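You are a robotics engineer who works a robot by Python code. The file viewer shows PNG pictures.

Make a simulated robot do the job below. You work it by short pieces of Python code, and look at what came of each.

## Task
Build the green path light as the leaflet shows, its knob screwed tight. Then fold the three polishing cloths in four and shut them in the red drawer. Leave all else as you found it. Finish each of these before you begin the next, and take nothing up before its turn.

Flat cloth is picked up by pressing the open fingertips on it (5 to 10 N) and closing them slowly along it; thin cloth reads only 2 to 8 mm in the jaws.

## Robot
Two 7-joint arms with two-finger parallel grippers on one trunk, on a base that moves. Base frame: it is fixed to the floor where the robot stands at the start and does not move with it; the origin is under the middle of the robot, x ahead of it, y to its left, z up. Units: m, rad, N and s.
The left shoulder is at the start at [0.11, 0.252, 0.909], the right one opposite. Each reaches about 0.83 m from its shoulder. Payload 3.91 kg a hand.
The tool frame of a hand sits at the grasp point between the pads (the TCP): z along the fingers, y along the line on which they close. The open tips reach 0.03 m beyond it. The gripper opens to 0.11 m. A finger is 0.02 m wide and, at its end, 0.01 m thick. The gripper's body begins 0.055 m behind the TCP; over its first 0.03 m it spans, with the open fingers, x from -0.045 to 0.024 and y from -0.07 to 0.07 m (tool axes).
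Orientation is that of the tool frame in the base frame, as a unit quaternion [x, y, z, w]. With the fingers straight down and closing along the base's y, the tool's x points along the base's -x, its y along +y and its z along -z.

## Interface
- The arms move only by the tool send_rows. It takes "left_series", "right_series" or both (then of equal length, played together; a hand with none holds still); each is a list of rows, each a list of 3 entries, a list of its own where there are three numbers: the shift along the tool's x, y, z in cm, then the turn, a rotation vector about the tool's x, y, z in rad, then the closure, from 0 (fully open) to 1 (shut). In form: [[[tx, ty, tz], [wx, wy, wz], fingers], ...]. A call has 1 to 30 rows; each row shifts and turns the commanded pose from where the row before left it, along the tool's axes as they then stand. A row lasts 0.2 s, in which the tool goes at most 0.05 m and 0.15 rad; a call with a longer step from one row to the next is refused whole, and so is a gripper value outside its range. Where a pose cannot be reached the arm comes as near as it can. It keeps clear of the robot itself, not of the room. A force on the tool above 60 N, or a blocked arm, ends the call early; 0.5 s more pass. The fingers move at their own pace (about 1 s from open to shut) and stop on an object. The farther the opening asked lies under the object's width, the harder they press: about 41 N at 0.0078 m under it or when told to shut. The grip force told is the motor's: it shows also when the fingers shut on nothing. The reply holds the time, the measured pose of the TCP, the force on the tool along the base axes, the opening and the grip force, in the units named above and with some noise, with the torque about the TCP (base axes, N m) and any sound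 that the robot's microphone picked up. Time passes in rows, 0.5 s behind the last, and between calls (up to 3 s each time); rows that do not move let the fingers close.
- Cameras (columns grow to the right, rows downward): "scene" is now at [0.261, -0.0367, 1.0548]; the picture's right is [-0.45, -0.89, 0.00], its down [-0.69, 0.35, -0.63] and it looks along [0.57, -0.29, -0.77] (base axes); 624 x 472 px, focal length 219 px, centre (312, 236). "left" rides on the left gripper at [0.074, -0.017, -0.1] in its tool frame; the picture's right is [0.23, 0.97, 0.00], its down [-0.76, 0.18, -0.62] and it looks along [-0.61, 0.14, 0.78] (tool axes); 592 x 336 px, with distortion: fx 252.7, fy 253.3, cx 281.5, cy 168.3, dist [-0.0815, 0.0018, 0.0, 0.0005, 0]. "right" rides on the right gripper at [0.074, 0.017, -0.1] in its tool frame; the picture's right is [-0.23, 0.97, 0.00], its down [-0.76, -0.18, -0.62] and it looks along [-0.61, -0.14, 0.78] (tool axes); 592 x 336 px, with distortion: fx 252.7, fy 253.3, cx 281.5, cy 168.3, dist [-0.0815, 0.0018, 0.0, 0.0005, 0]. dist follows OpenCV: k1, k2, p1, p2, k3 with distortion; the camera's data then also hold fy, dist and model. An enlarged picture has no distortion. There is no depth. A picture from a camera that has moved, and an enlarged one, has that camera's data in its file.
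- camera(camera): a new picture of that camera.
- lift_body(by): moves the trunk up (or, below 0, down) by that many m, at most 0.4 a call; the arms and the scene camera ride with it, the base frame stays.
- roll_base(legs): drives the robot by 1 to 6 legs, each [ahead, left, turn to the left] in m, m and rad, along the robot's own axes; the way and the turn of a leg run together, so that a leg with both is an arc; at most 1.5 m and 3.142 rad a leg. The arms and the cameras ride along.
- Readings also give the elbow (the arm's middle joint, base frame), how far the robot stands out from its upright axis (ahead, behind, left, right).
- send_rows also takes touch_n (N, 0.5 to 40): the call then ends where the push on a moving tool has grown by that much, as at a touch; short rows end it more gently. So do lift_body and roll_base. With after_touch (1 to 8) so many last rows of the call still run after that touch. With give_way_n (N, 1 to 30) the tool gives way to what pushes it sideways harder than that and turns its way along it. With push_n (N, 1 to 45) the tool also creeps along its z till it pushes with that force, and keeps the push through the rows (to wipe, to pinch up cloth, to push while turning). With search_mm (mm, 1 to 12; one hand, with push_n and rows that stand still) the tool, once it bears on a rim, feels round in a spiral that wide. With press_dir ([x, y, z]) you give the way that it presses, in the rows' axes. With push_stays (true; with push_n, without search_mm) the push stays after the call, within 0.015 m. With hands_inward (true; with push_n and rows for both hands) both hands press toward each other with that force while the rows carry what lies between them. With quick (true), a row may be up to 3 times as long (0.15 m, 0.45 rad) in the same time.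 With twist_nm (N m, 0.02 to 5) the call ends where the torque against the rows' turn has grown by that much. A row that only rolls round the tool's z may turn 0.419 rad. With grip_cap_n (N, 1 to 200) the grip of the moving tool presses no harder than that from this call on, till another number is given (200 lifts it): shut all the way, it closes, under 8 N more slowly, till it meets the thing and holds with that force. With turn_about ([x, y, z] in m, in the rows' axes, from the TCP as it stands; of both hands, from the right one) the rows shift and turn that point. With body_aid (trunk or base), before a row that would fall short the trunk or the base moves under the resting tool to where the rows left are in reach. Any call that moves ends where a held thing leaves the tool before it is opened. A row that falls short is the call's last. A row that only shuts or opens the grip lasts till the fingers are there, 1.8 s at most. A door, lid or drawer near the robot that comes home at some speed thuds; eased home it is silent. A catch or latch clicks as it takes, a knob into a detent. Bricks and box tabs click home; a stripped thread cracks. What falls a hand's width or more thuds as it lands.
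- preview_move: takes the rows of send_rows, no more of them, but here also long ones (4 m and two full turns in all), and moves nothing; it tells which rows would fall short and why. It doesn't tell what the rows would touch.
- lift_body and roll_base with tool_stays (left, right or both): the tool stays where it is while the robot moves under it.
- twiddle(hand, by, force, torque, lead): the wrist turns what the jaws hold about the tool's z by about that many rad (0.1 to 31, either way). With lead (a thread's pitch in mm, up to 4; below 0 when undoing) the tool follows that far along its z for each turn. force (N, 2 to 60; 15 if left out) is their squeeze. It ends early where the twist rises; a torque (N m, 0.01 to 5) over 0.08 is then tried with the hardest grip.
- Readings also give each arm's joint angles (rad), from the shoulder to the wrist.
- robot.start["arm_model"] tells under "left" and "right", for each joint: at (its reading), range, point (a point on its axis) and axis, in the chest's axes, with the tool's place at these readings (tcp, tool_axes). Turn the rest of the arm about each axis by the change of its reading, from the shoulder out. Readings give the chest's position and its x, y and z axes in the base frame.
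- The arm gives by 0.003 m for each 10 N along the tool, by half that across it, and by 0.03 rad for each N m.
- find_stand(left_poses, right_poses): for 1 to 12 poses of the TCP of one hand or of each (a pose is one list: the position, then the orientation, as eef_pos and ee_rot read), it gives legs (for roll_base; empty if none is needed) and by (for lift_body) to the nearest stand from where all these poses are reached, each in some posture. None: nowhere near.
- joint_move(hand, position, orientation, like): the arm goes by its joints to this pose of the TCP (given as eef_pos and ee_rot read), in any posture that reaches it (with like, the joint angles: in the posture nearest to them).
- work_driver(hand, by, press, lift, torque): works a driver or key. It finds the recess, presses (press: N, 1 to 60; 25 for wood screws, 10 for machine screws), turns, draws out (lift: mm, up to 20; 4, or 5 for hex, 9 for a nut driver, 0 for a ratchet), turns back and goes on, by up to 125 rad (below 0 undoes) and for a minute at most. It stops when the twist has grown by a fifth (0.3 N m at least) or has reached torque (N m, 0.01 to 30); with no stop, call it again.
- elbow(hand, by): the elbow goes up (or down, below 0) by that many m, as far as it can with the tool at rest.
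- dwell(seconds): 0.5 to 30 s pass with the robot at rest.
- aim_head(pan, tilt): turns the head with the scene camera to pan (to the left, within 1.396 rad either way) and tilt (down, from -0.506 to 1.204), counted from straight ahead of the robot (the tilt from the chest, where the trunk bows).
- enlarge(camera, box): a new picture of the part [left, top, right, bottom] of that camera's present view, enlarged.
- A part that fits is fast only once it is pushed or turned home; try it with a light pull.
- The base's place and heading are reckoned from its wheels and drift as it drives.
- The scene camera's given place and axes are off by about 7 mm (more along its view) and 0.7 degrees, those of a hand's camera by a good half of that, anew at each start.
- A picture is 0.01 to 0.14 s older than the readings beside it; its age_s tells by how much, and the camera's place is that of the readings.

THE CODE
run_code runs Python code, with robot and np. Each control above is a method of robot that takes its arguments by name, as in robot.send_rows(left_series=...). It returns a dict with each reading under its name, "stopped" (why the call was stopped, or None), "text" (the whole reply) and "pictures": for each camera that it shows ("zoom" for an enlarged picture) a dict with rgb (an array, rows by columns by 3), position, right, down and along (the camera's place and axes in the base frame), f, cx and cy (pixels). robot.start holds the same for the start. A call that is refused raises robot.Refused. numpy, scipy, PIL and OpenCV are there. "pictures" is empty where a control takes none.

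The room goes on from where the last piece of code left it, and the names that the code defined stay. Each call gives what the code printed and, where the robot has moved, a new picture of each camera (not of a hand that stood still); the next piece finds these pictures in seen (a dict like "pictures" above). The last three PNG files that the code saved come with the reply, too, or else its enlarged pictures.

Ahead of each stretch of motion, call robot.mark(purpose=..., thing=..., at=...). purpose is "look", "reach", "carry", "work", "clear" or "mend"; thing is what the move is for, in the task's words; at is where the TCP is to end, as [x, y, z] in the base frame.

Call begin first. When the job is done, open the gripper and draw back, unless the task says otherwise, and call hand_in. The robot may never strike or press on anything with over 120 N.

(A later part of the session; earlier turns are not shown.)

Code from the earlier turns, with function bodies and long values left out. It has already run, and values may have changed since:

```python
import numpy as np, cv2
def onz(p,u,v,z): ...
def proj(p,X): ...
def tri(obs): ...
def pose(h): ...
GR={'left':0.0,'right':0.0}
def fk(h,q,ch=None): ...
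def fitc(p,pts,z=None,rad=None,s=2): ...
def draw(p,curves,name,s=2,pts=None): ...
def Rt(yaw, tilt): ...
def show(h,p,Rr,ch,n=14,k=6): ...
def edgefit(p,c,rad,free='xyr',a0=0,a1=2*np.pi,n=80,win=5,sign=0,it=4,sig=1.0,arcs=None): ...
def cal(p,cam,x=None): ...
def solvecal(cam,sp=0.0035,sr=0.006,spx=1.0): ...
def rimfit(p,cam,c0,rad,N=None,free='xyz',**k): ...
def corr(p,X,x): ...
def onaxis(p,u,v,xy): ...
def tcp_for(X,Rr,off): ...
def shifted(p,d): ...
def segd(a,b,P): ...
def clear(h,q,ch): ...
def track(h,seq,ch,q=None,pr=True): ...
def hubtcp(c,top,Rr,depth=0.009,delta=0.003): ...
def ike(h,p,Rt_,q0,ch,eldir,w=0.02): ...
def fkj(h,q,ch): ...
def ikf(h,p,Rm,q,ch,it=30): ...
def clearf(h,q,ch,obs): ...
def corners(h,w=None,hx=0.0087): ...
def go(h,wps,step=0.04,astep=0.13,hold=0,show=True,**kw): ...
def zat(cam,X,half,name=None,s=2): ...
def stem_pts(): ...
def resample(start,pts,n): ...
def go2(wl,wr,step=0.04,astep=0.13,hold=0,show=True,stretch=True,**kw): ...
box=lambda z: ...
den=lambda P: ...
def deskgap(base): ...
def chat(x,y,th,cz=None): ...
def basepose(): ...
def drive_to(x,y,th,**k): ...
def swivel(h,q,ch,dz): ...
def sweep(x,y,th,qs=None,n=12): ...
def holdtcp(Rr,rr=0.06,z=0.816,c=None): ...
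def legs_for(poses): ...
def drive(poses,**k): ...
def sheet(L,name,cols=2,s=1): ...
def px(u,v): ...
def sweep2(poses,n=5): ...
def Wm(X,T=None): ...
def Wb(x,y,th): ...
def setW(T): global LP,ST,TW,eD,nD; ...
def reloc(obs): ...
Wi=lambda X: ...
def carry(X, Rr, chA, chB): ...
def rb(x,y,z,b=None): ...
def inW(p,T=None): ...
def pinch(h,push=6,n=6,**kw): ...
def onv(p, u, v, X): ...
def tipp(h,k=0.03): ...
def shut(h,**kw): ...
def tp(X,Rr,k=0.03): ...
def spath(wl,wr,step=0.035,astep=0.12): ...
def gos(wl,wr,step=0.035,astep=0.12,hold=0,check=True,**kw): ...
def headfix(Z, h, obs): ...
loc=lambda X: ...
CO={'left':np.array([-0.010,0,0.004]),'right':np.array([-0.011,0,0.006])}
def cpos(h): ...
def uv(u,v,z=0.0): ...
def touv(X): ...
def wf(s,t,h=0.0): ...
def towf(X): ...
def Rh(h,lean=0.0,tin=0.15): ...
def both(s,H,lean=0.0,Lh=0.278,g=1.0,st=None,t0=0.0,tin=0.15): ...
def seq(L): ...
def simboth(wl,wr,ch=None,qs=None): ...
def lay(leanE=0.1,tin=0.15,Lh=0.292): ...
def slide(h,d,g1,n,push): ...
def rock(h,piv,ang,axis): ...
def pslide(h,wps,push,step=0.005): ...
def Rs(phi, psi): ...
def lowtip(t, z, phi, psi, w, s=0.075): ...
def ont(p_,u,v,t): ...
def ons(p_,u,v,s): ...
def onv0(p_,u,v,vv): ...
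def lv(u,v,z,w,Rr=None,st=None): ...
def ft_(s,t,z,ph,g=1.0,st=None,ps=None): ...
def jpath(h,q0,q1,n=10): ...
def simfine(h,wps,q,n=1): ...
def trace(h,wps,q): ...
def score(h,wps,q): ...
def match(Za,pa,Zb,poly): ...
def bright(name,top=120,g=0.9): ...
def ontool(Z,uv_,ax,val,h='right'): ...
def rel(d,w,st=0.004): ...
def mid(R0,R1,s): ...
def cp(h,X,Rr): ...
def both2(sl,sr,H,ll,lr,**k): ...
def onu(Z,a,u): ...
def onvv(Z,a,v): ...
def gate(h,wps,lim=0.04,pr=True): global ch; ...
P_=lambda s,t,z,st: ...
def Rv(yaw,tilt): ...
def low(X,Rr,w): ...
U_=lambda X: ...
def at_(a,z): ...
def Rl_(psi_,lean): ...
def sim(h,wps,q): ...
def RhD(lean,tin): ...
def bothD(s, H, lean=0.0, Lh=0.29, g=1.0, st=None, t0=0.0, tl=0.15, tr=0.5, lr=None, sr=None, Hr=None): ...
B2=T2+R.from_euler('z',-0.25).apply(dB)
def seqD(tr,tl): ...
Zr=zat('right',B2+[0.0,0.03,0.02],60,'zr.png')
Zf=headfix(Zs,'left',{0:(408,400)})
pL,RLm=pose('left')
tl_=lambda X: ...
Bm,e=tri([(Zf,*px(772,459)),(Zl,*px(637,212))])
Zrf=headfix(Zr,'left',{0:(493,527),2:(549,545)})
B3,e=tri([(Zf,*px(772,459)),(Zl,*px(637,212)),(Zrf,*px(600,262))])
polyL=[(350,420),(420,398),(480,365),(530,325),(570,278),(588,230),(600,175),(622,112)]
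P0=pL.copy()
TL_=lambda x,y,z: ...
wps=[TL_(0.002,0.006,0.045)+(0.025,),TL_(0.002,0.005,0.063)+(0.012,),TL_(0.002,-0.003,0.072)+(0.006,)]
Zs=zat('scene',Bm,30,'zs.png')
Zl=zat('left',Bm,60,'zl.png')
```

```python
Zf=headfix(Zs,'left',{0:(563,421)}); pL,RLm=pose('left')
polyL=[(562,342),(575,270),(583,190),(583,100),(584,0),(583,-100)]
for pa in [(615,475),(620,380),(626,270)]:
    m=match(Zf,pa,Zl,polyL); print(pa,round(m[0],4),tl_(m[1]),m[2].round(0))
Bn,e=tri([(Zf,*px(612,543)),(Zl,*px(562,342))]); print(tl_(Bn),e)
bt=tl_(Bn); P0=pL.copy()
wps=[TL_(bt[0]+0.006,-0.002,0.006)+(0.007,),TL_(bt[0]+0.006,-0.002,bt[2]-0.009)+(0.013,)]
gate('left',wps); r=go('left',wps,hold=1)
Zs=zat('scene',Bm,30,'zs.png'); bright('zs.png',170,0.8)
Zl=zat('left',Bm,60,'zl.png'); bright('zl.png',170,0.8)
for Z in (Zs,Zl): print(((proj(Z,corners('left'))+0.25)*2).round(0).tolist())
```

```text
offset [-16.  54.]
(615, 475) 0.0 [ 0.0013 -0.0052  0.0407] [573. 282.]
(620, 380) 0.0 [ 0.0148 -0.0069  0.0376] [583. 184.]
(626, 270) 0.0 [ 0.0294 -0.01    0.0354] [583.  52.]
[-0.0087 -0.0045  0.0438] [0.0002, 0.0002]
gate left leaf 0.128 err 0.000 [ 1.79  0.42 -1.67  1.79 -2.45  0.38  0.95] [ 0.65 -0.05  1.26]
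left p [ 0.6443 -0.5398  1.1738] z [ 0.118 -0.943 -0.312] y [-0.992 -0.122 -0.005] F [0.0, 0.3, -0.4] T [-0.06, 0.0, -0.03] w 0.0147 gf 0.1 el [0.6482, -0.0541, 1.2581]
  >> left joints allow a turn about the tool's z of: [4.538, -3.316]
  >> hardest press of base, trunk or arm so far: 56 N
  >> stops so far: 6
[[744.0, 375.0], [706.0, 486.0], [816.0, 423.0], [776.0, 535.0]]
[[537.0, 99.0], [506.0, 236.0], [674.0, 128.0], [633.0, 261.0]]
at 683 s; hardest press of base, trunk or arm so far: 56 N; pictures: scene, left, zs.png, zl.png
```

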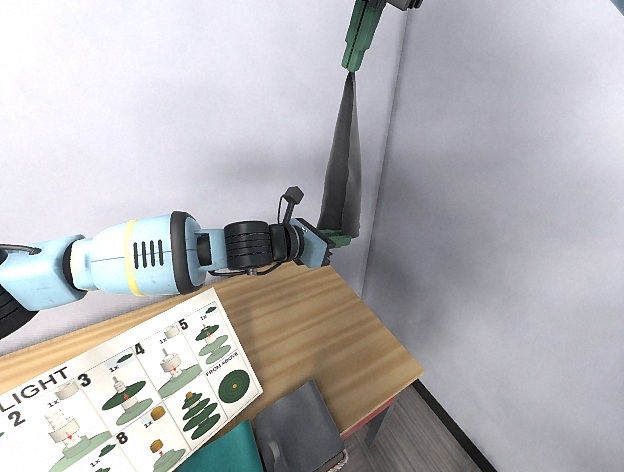

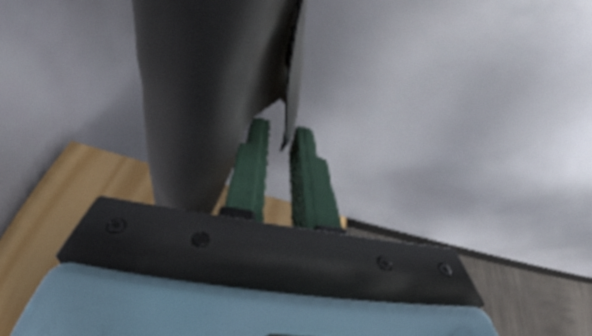

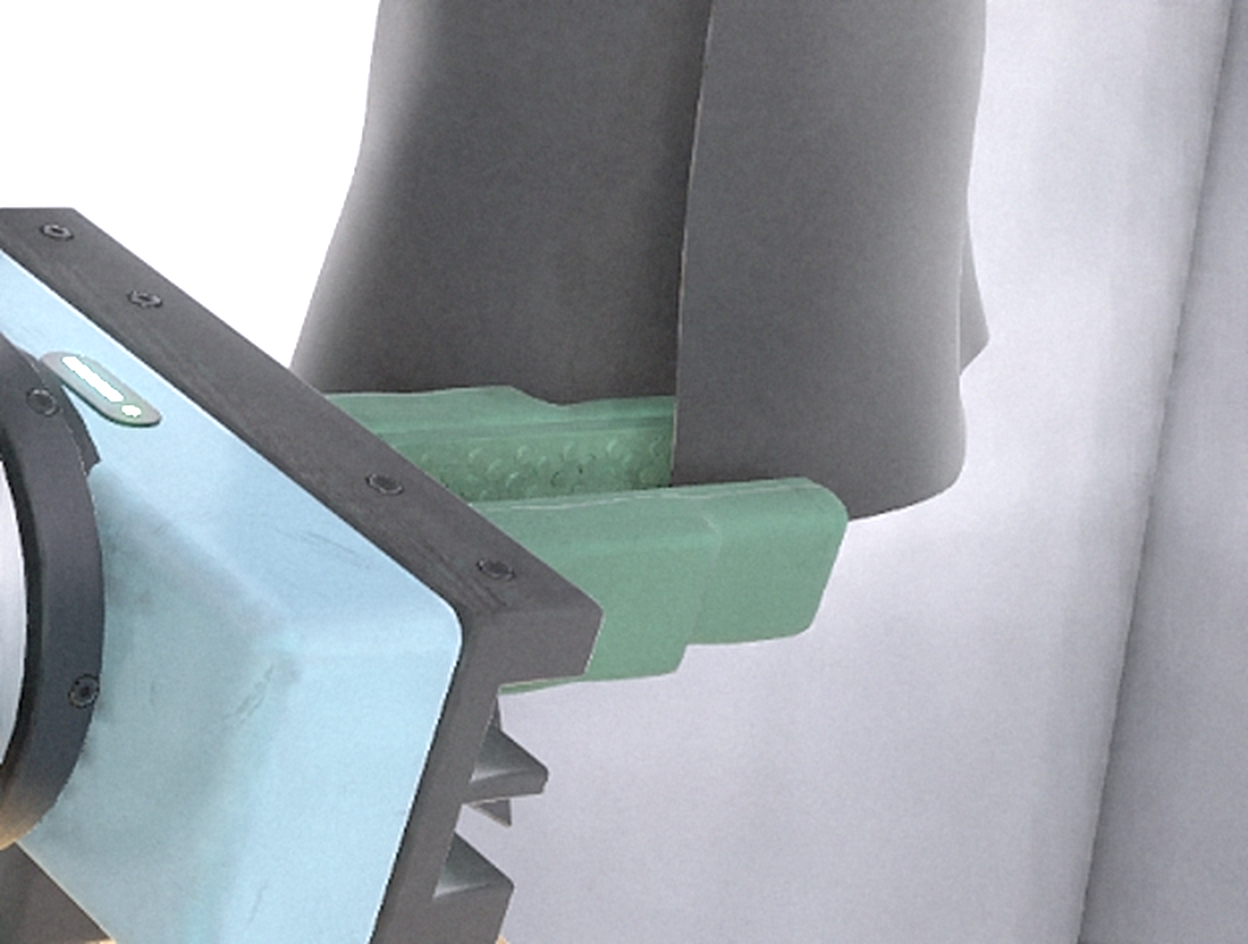

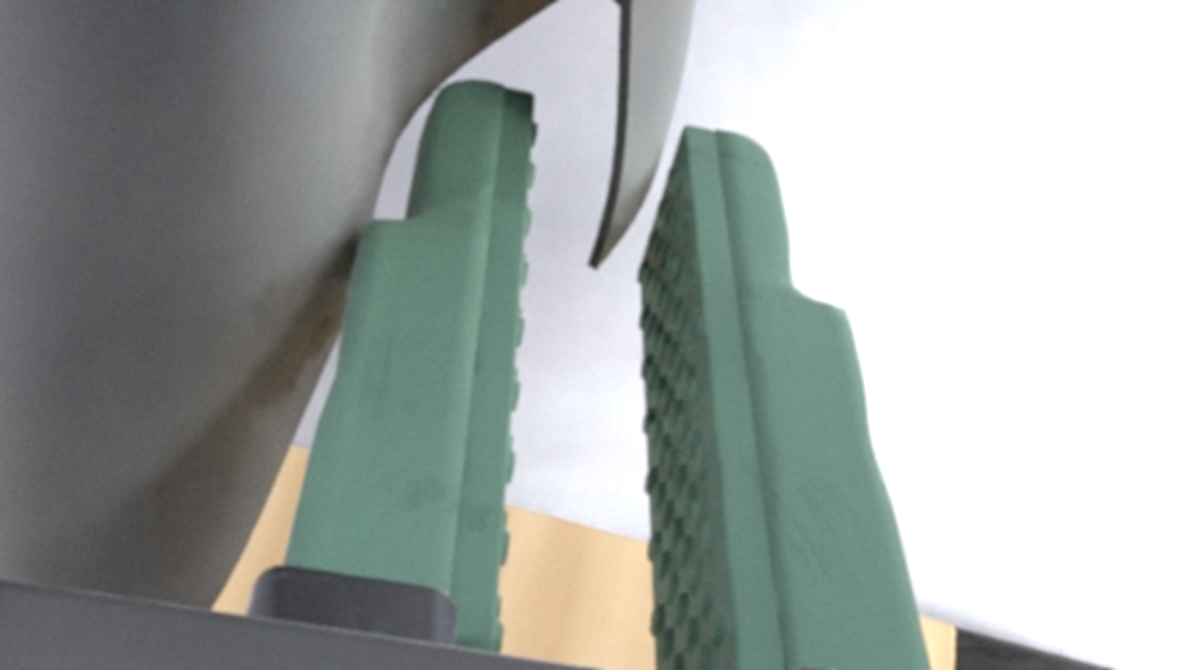

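```python
Zf=headfix(Zs,'left',{2:(800,477)}); pL,RLm=pose('left')
polyL=[(593,267),(612,190),(622,100),(626,0),(626,-100)]
for pa in [(672,485),(678,380),(683,270)]:
    m=match(Zf,pa,Zl,polyL); print(pa,round(m[0],4),tl_(m[1]),m[2].round(0))
Bn,e=tri([(Zf,*px(668,540)),(Zl,*px(593,267))]); print(tl_(Bn),e)
if tl_(Bn)[2]<0.019:
    r=shut('left')
    Zs=zat('scene',Bm,30,'zs.png'); bright('zs.png',170,0.8)
    Zl=zat('left',Bm,60,'zl.png'); bright('zl.png',170,0.8)
```

```text
offset [-16.  54.]
(672, 485) 0.0 [0.0047 0.0004 0.0135] [602. 232.]
(678, 380) 0.0 [ 0.0197 -0.0015  0.01  ] [621. 112.]
(683, 270) 0.0 [ 0.0342 -0.0047  0.0075] [626. -38.]
[-0.0028  0.0009  0.0165] [0.0011, 0.0011]
left p [ 0.6444 -0.54    1.174 ] z [ 0.118 -0.943 -0.312] y [-0.992 -0.122 -0.005] F [0.1, 0.3, -0.5] T [-0.06, 0.0, -0.03] w 0.0018 gf 40.6 el [0.6482, -0.0541, 1.2581]
  >> left joints allow a turn about the tool's z of: [4.538, -3.316]
  >> hardest press of base, trunk or arm so far: 56 N
  >> stops so far: 6
at 685 s; hardest press of base, trunk or arm so far: 56 N; pictures: scene, left, zs.png, zl.png
```

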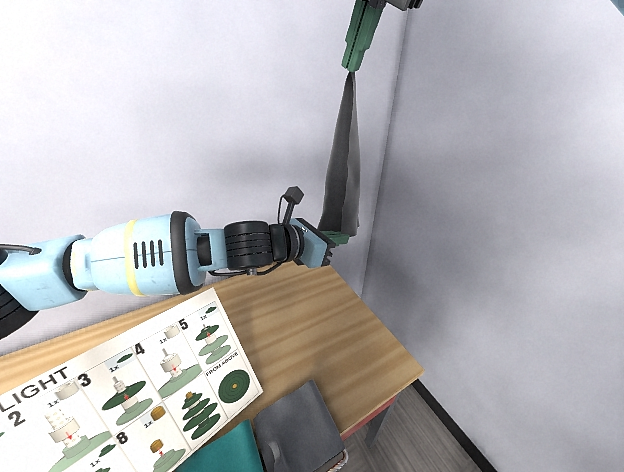

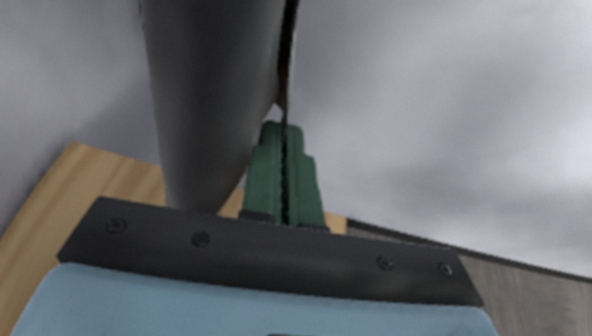

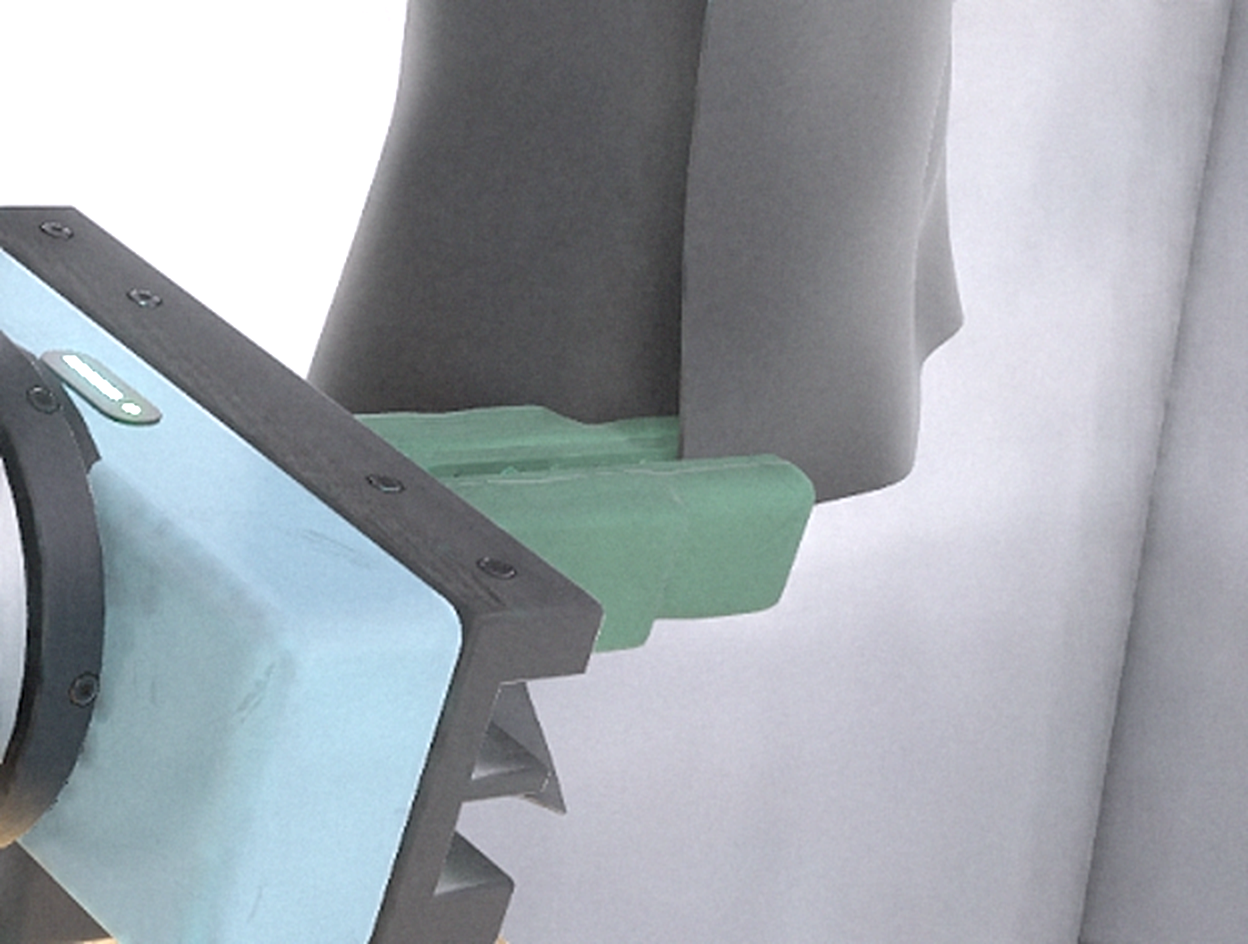

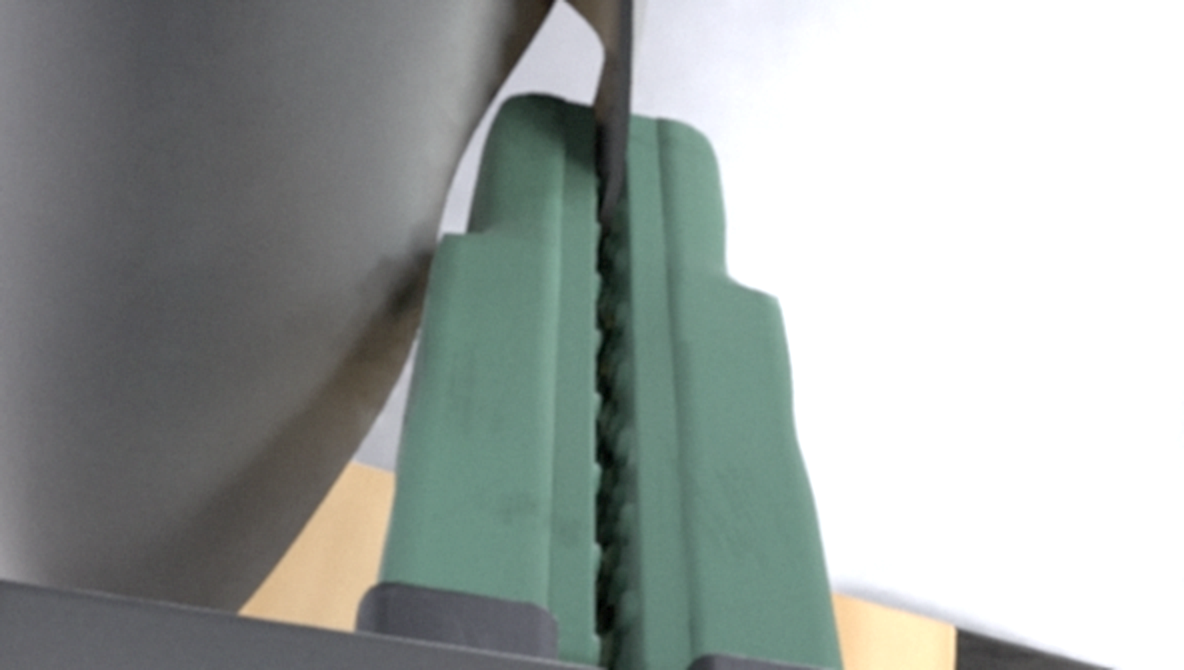

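```python
CO['left']=np.array([-0.002,0,0.016]); print(np.linalg.norm(cpos('left')-cpos('right')),towf(cpos('left')),towf(cpos('right')))
TLn,TRn=-0.05,0.45
E=bothD(0.20,0.355,0.42,Lh=0.28,tl=TLn,tr=TRn)
cl0,cr0=cpos('left'),cpos('right'); cl1=E[0][0]+E[0][1].apply(CO['left']); cr1=E[1][0]+E[1][1].apply(CO['right'])
wl=[];wr=[]
for s_ in (0.25,0.5,0.75,1.0):
    cl_=cl0+(cl1-cl0)*s_; d0=(cr0-cl0)/np.linalg.norm(cr0-cl0); d1=(cr1-cl1)/np.linalg.norm(cr1-cl1); an=np.arccos(d0@d1)
    d=(np.sin((1-s_)*an)*d0+np.sin(s_*an)*d1)/np.sin(an); cr_=cl_+d*(0.28 if s_==1 else 0.272)
    Ra=mid(pose('left')[1],E[0][1],s_); Rb=mid(pose('right')[1],E[1][1],s_)
    wl.append((cp('left',cl_,Ra),Ra,1.0)); wr.append((cp('right',cr_,Rb),Rb,1.0))
gate('left',wl); gate('right',wr)
robot.mark(purpose='work',thing='dark polishing cloth: spread it by two corners',at=[float(x) for x in E[0][0]])
r=gos(wl,wr,step=0.022,astep=0.075,hold=2)
```

```text
0.30138723879685425 [0.171  0.0289 0.3671] [0.2025 0.0088 0.6662]
gate left leaf 0.140 err 0.000 [ 2.36  0.02 -2.08  1.5  -1.31  1.31  0.16] [ 0.57 -0.16  1.43]
gate right leaf 0.492 err 0.000 [ 1.78  0.72 -1.36  1.12 -1.19  1.4   1.48] [ 0.3  -0.79  1.27]
left p [ 0.6663 -0.4451  1.1704] z [ 0.408  0.061 -0.911] y [-0.912 -0.016 -0.41 ] F [0.3, 0.1, -0.3] T [-0.04, 0.06, 0.01] w 0.0018 gf 40.8 el [0.5639, -0.163, 1.4328]
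right p [ 0.6696 -0.7286  1.176 ] z [ 0.365  0.443 -0.819] y [-0.909 -0.017 -0.415] F [-0.2, -0.2, -0.4] T [0.02, -0.07, 0.06] w 0.0015 gf 41.6 el [0.2989, -0.7871, 1.269]
  >> left joints allow a turn about the tool's z of: [3.142, -2.967]
  >> right joints allow a turn about the tool's z of: [1.571, -4.538]
  >> hardest press of base, trunk or arm so far: 56 N
  >> stops so far: 6
at 690 s; hardest press of base, trunk or arm so far: 56 N; pictures: scene, right, left
```

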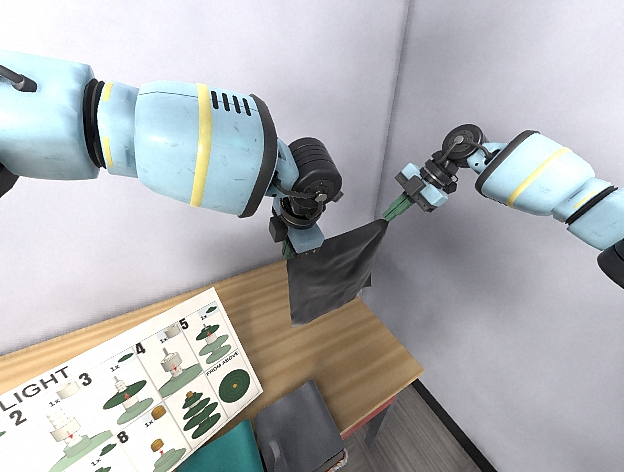

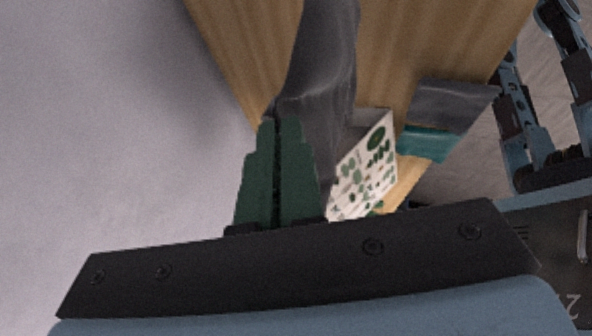

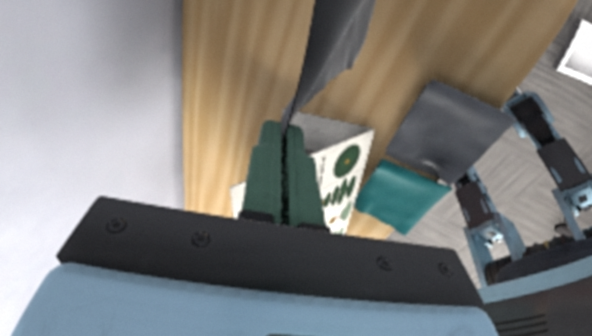

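```python
Zs=zat('scene',wf(0.2,0,0.24),70,'zs.png'); bright('zs.png',170,0.8)
Zr=zat('right',wf(0.2,-0.14,0.25),110,'zr.png'); bright('zr.png',150,0.9)
Zl=zat('left',wf(0.2,0.1,0.2),100,'zl.png'); bright('zl.png',170,0.8)
for Z in (Zs,Zr,Zl): print(((proj(Z,[wf(0.2,0.14,0.055),wf(0.2,-0.14,0.055),cpos('right'),cpos('left')])+0.25)*2).round(0).tolist())
```

```text
[[327.0, 910.0], [840.0, 662.0], [948.0, 131.0], [273.0, 347.0]]
[[630.0, 287.0], [694.0, -284.0], [427.0, 430.0], [521.0, 690.0]]
[[561.0, 239.0], [1046.0, -886.0], [-863.0, 4663.0], [311.0, 533.0]]
at 692 s; hardest press of base, trunk or arm so far: 56 N; pictures: zs.png, zr.png, zl.png
```

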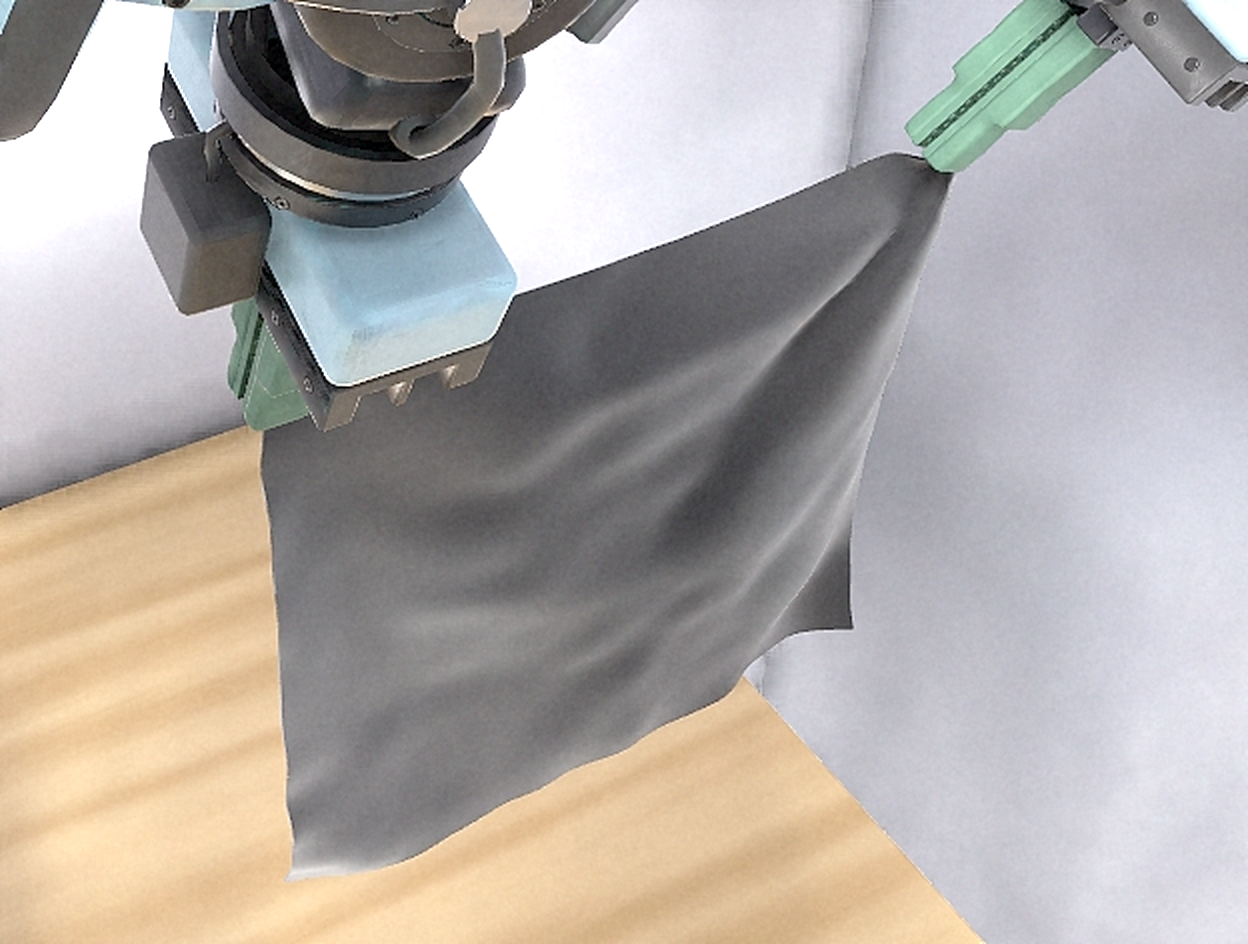

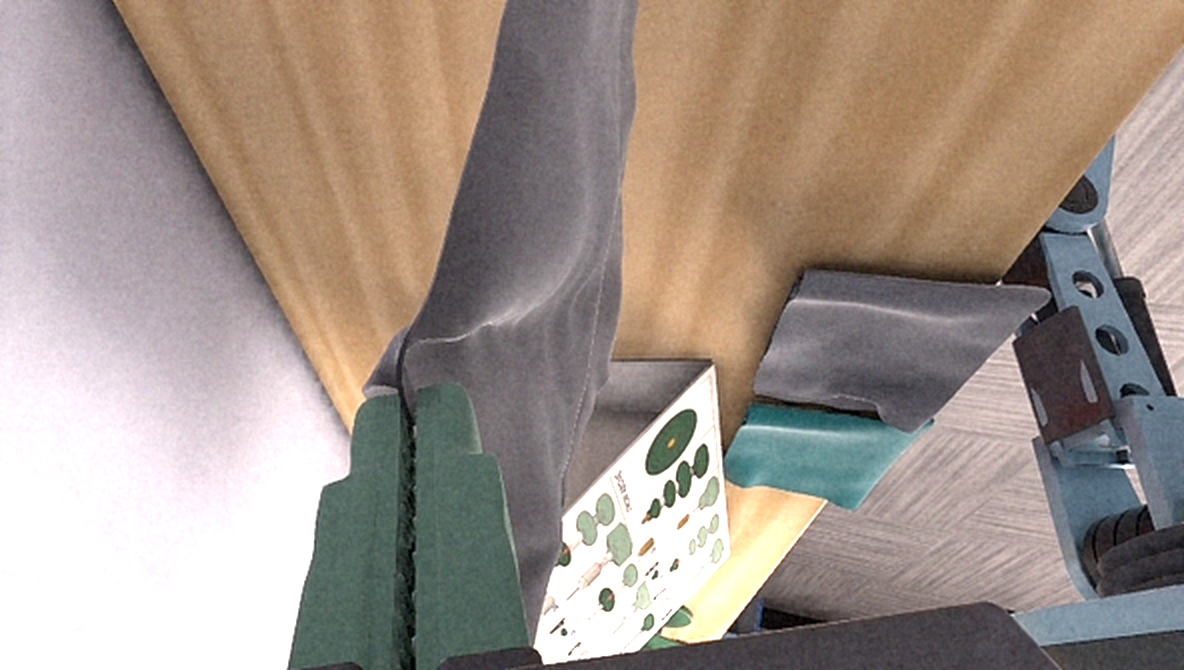

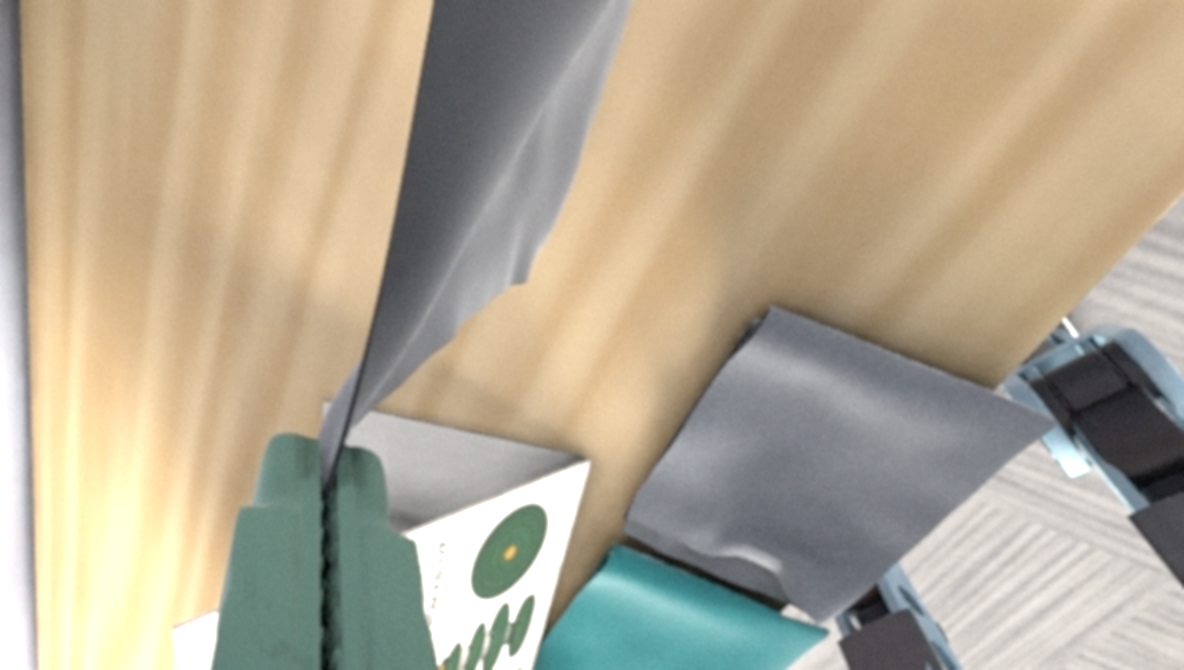

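```python
Zf=dict(Zs); Zf['cy']=Zs['cy']+3.5*(472/140); Zf['cx']=Zs['cx']-0.8*(472/140)
X1,e=tri([(Zf,*px(288,880)),(Zl,*px(513,286))]); print(U_(X1),towf(X1).round(3),e)
X2,e=tri([(Zf,*px(288,880)),(Zr,*px(610,362))]); print(U_(X2),e)
print('bottom right on H',[U_(onz(Zf,*px(852,628),0.8+h_)) for h_ in (0.05,0.06,0.07)])
print('bottom left on H',[U_(onz(Zf,*px(288,880),0.8+h_)) for h_ in (0.05,0.06,0.07)])
print('grey corners', U_(onz(Zl,*px(772,306),0.806)),U_(onz(Zl,*px(1052,422),0.804)),U_(onz(Zl,*px(625,522),0.804)),U_(onz(Zl,*px(822,620),0.804)))
print('grey corners R', U_(onz(Zr,*px(806,270),0.806)),U_(onz(Zr,*px(1047,288),0.804)))
```

```text
[0.2409 0.279  0.0974] [0.206 0.154 0.097] [0.0042, 0.0042]
[0.2334 0.2793 0.1095] [0.0033, 0.0033]
bottom right on H [array([ 0.2631, -0.0518,  0.05  ]), array([ 0.2567, -0.0442,  0.06  ]), array([ 0.2503, -0.0366,  0.07  ])]
bottom left on H [array([0.2682, 0.2662, 0.05  ]), array([0.2617, 0.2683, 0.06  ]), array([0.2552, 0.2704, 0.07  ])]
grey corners [0.122 0.27  0.006] [-0.0229  0.2755  0.004 ] [0.1249 0.4213 0.004 ] [-0.0107  0.4285  0.004 ]
grey corners R [0.1194 0.2832 0.006 ] [-0.0229  0.2824  0.004 ]
at 692 s; hardest press of base, trunk or arm so far: 56 N; pictures: none, as the robot has not moved
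```

```python
k=dict(tl=TLn,tr=TRn,t0=-0.004)
L=[bothD(0.204,0.3175,0.42,Lh=0.283,**k),bothD(0.165,0.278,.40,Lh=0.285,**k),bothD(0.081,0.245,.35,Lh=0.286,**k),bothD(-0.006,0.194,.25,Lh=0.287,**k),bothD(-0.06,0.15,.2,Lh=0.287,**k)]
wl,wr=seq(L); gate('left',wl); gate('right',wr)
robot.mark(purpose='work',thing='dark polishing cloth: lay its far half on the desk',at=[float(x) for x in wl[-1][0]])
r=gos(wl,wr,step=0.025,hold=2)
Zs=zat('scene',wf(0.07,0,0.03),85,'zs.png'); bright('zs.png',200,0.85)
Zr=zat('right',wf(0.1,-0.1,0.0),168,'zr.png'); bright('zr.png',170,0.9)
Zl=zat('left',wf(0.1,0.1,0.0),168,'zl.png'); bright('zl.png',200,0.85)
```

```text
gate left leaf 0.188 err 0.000 [ 2.13 -0.37 -2.11  1.82 -1.42  1.03  0.9 ] [ 0.52 -0.28  1.35]
gate right leaf 0.479 err 0.000 [ 1.42  1.38 -1.54  1.88 -1.24  1.11  1.46] [ 0.08 -0.83  1.22]
left p [ 0.4098 -0.4514  0.9657] z [ 0.196  0.059 -0.979] y [-0.98  -0.017 -0.198] F [0.3, -0.3, -0.5] T [-0.03, -0.01, 0.02] w 0.0018 gf 41.1 el [0.5541, -0.264, 1.3031]
right p [ 0.4128 -0.7425  0.9742] z [ 0.169  0.44  -0.882] y [-0.981 -0.014 -0.195] F [-0.3, -0.1, -0.3] T [0.08, -0.12, 0.03] w 0.0015 gf 41.0 el [0.0829, -0.8339, 1.2211]
  >> left joints allow a turn about the tool's z of: [3.84, -2.094]
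  >> right joints allow a turn about the tool's z of: [1.571, -4.363]
  >> hardest press of base, trunk or arm so far: 56 N
  >> stops so far: 6
at 696 s; hardest press of base, trunk or arm so far: 56 N; pictures: scene, right, left, zs.png, zr.png, zl.png
```

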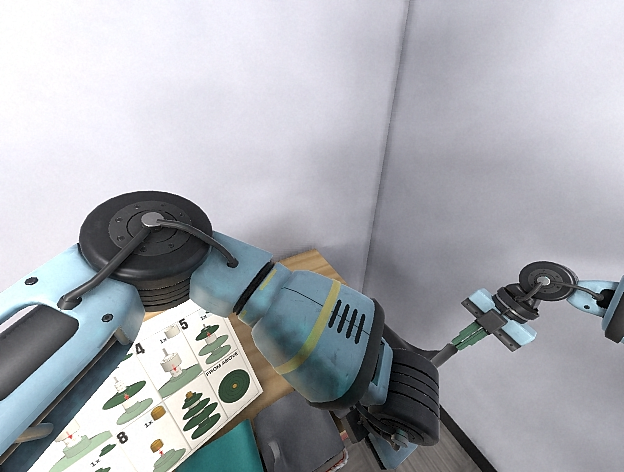

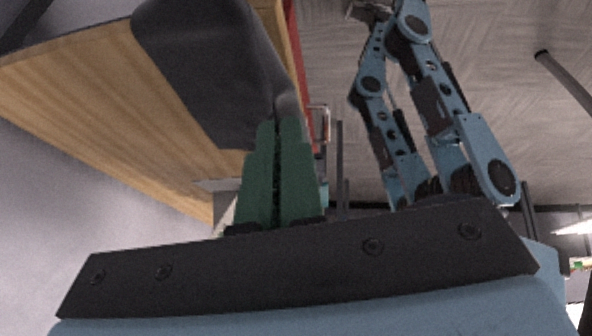

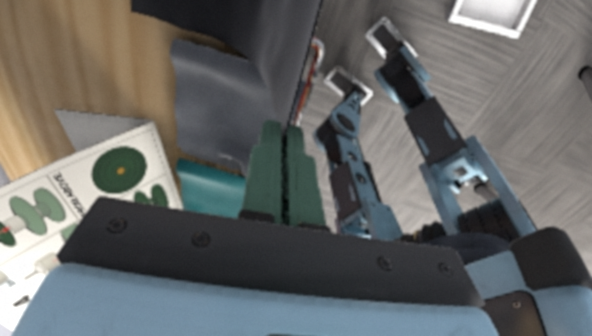

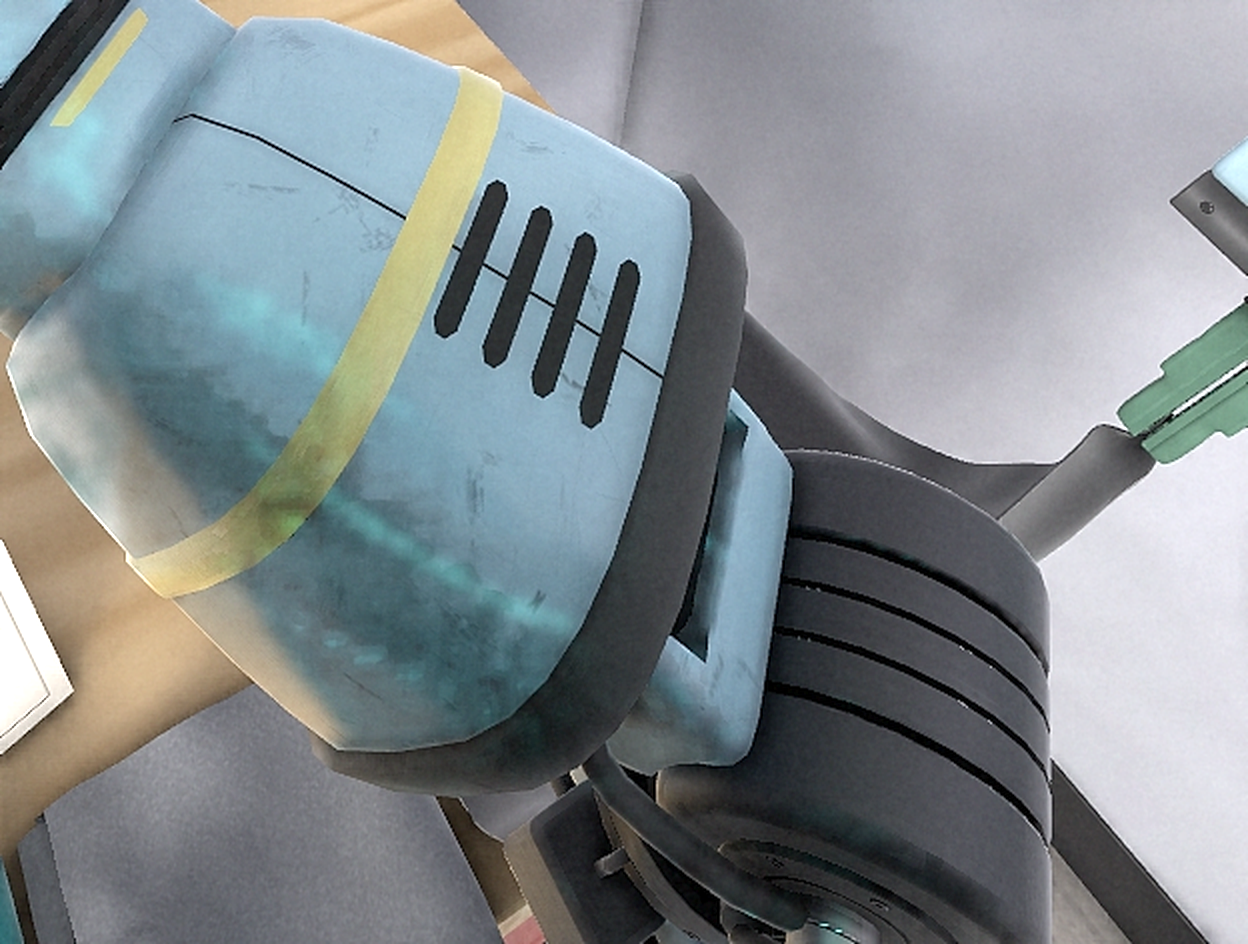

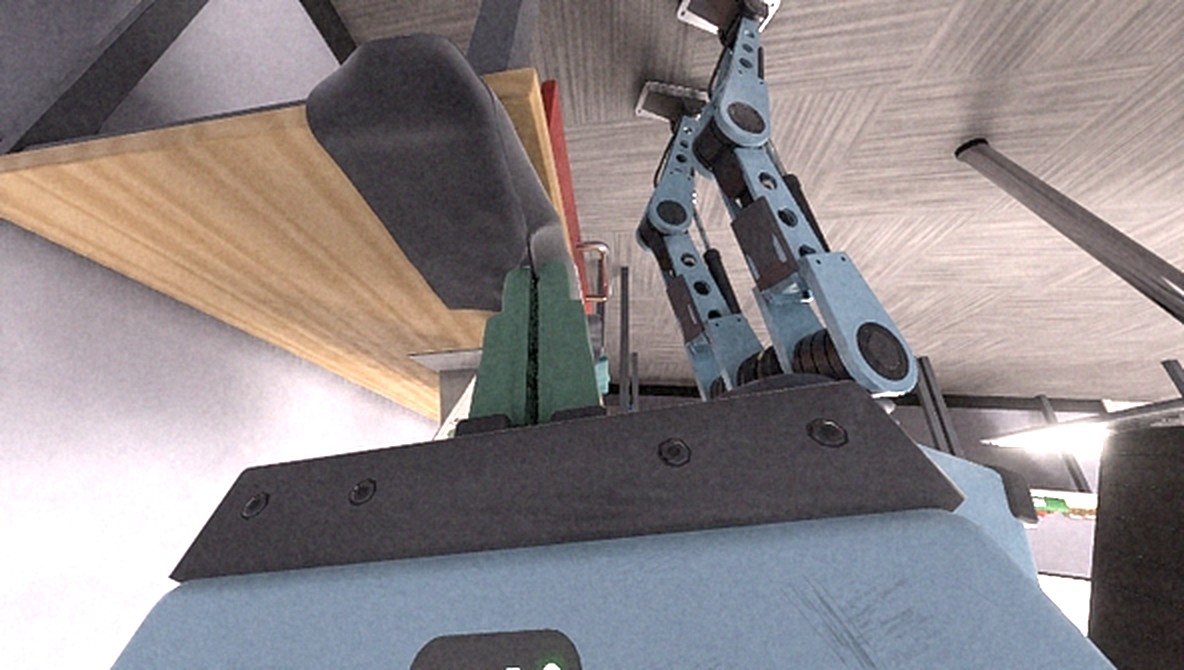

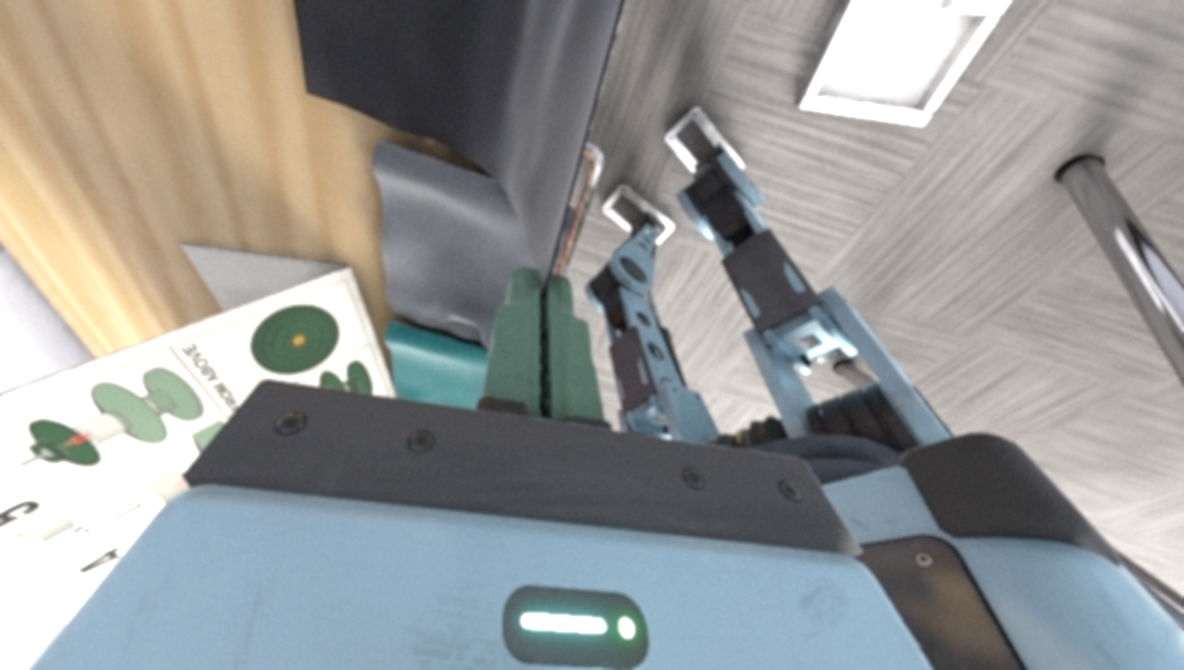

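```python
for nm,Z,pts in (('L',Zl,[(306,92),(296,0),(400,130),(440,143),(376,145)]),('R',Zr,[(447,308),(380,215),(312,128),(306,103)])):
    for a in pts: X=onz(Z,*px(*a),0.802); print(nm,a,U_(X),towf(X).round(3))
print('desk edge R', [U_(onz(Zr,*px(*a),0.80)) for a in [(0,170),(250,120),(530,95),(505,100),(545,180)]])
print('overhang pts', [onvv(Zr,a,-0.025) for a in [(360,42),(420,33),(470,60)]])
```

```text
L (306, 92) [0.1749 0.2548 0.002 ] [0.14  0.13  0.002]
L (296, 0) [0.1719 0.2066 0.002 ] [0.137 0.082 0.002]
L (400, 130) [0.1072 0.2599 0.002 ] [0.072 0.135 0.002]
L (440, 143) [0.0781 0.26   0.002 ] [0.043 0.135 0.002]
L (376, 145) [0.1256 0.2748 0.002 ] [0.091 0.15  0.002]
R (447, 308) [0.1798 0.2637 0.002 ] [0.145 0.139 0.002]
R (380, 215) [0.1635 0.0861 0.002 ] [ 0.129 -0.039  0.002]
R (312, 128) [ 0.1596 -0.0005  0.002 ] [ 0.125 -0.125  0.002]
R (306, 103) [ 0.1493 -0.017   0.002 ] [ 0.114 -0.142  0.002]
desk edge R [array([ 0.4978, -0.0038,  0.    ]), array([ 0.2034, -0.0112,  0.    ]), array([0.0016, 0.0007, 0.    ]), array([0.0178, 0.0015, 0.    ]), array([0.005 , 0.0661, 0.    ])]
overhang pts [array([ 0.1167, -0.025 , -0.0408]), array([ 0.0713, -0.025 , -0.0367]), array([ 0.0301, -0.025 ,  0.0027])]
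at 696 s; hardest press of base, trunk or arm so far: 56 N; pictures: none, as the robot has not moved
```

```python
def arcD(s,H,ll,lr,dsr,dH,t0,Lh,g=1.0,st=None): return bothD(s,H,ll,Lh=Lh,t0=t0,tl=-0.08,tr=0.35,lr=lr,sr=s+dsr,Hr=H+dH,g=g,st=st)
L=[arcD(-0.02,0.143,0.15,0.15,-0.006,0,-0.005,0.288),arcD(0.02,0.135,0.08,0.1,-0.012,0,-0.008,0.288),arcD(0.06,0.115,0.0,0.05,-0.015,0,-0.011,0.289),arcD(0.09,0.083,-0.08,0.0,-0.016,-0.002,-0.013,0.29),arcD(0.112,0.048,-0.16,-0.05,-0.015,-0.005,-0.014,0.291)]
Ld=[arcD(0.126,0.025,-0.22,-0.08,-0.011,-0.010,-0.0145,0.292)]
wl,wr=seq(L+Ld); gate('left',wl); gate('right',wr)
wl,wr=seq(L)
robot.mark(purpose='work',thing='dark polishing cloth: first fold',at=[float(x) for x in Ld[0][0][0]])
r=gos(wl,wr,step=0.022,hold=2)
Zs=zat('scene',wf(0.07,0,0.03),85,'zs.png'); bright('zs.png',200,0.85)
Zr=zat('right',wf(0.1,-0.14,0.0),140,'zr.png'); bright('zr.png',170,0.9)
Zl=zat('left',wf(0.12,0.12,0.0),120,'zl.png'); bright('zl.png',200,0.85)
```

```text
gate left leaf 0.054 err 0.000 [ 1.52 -0.06 -2.01  1.01 -1.3   1.2  -0.17] [ 0.59 -0.2   1.17]
gate right leaf 0.430 err 0.000 [ 1.35  0.5  -1.57  0.69 -1.32  1.35  1.29] [ 0.34 -0.73  1.13]
left p [ 0.5876 -0.4568  0.8636] z [-0.16   0.071 -0.985] y [-0.987 -0.018  0.159] F [0.3, -1.8, -0.1] T [-0.03, 0.0, 0.01] w 0.0018 gf 40.8 el [0.6019, -0.1939, 1.187]
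right p [ 0.5761 -0.748   0.8667] z [-0.056  0.335 -0.94 ] y [-0.998 -0.022  0.052] F [-0.8, 1.4, -0.3] T [0.13, -0.18, -0.02] w 0.0015 gf 41.0 el [0.3009, -0.7699, 1.1518]
  >> left joints allow a turn about the tool's z of: [2.967, -3.142]
  >> right joints allow a turn about the tool's z of: [1.571, -4.363]
  >> hardest press of base, trunk or arm so far: 56 N
  >> stops so far: 6
at 699 s; hardest press of base, trunk or arm so far: 56 N; pictures: scene, right, left, zs.png, zr.png, zl.png
```

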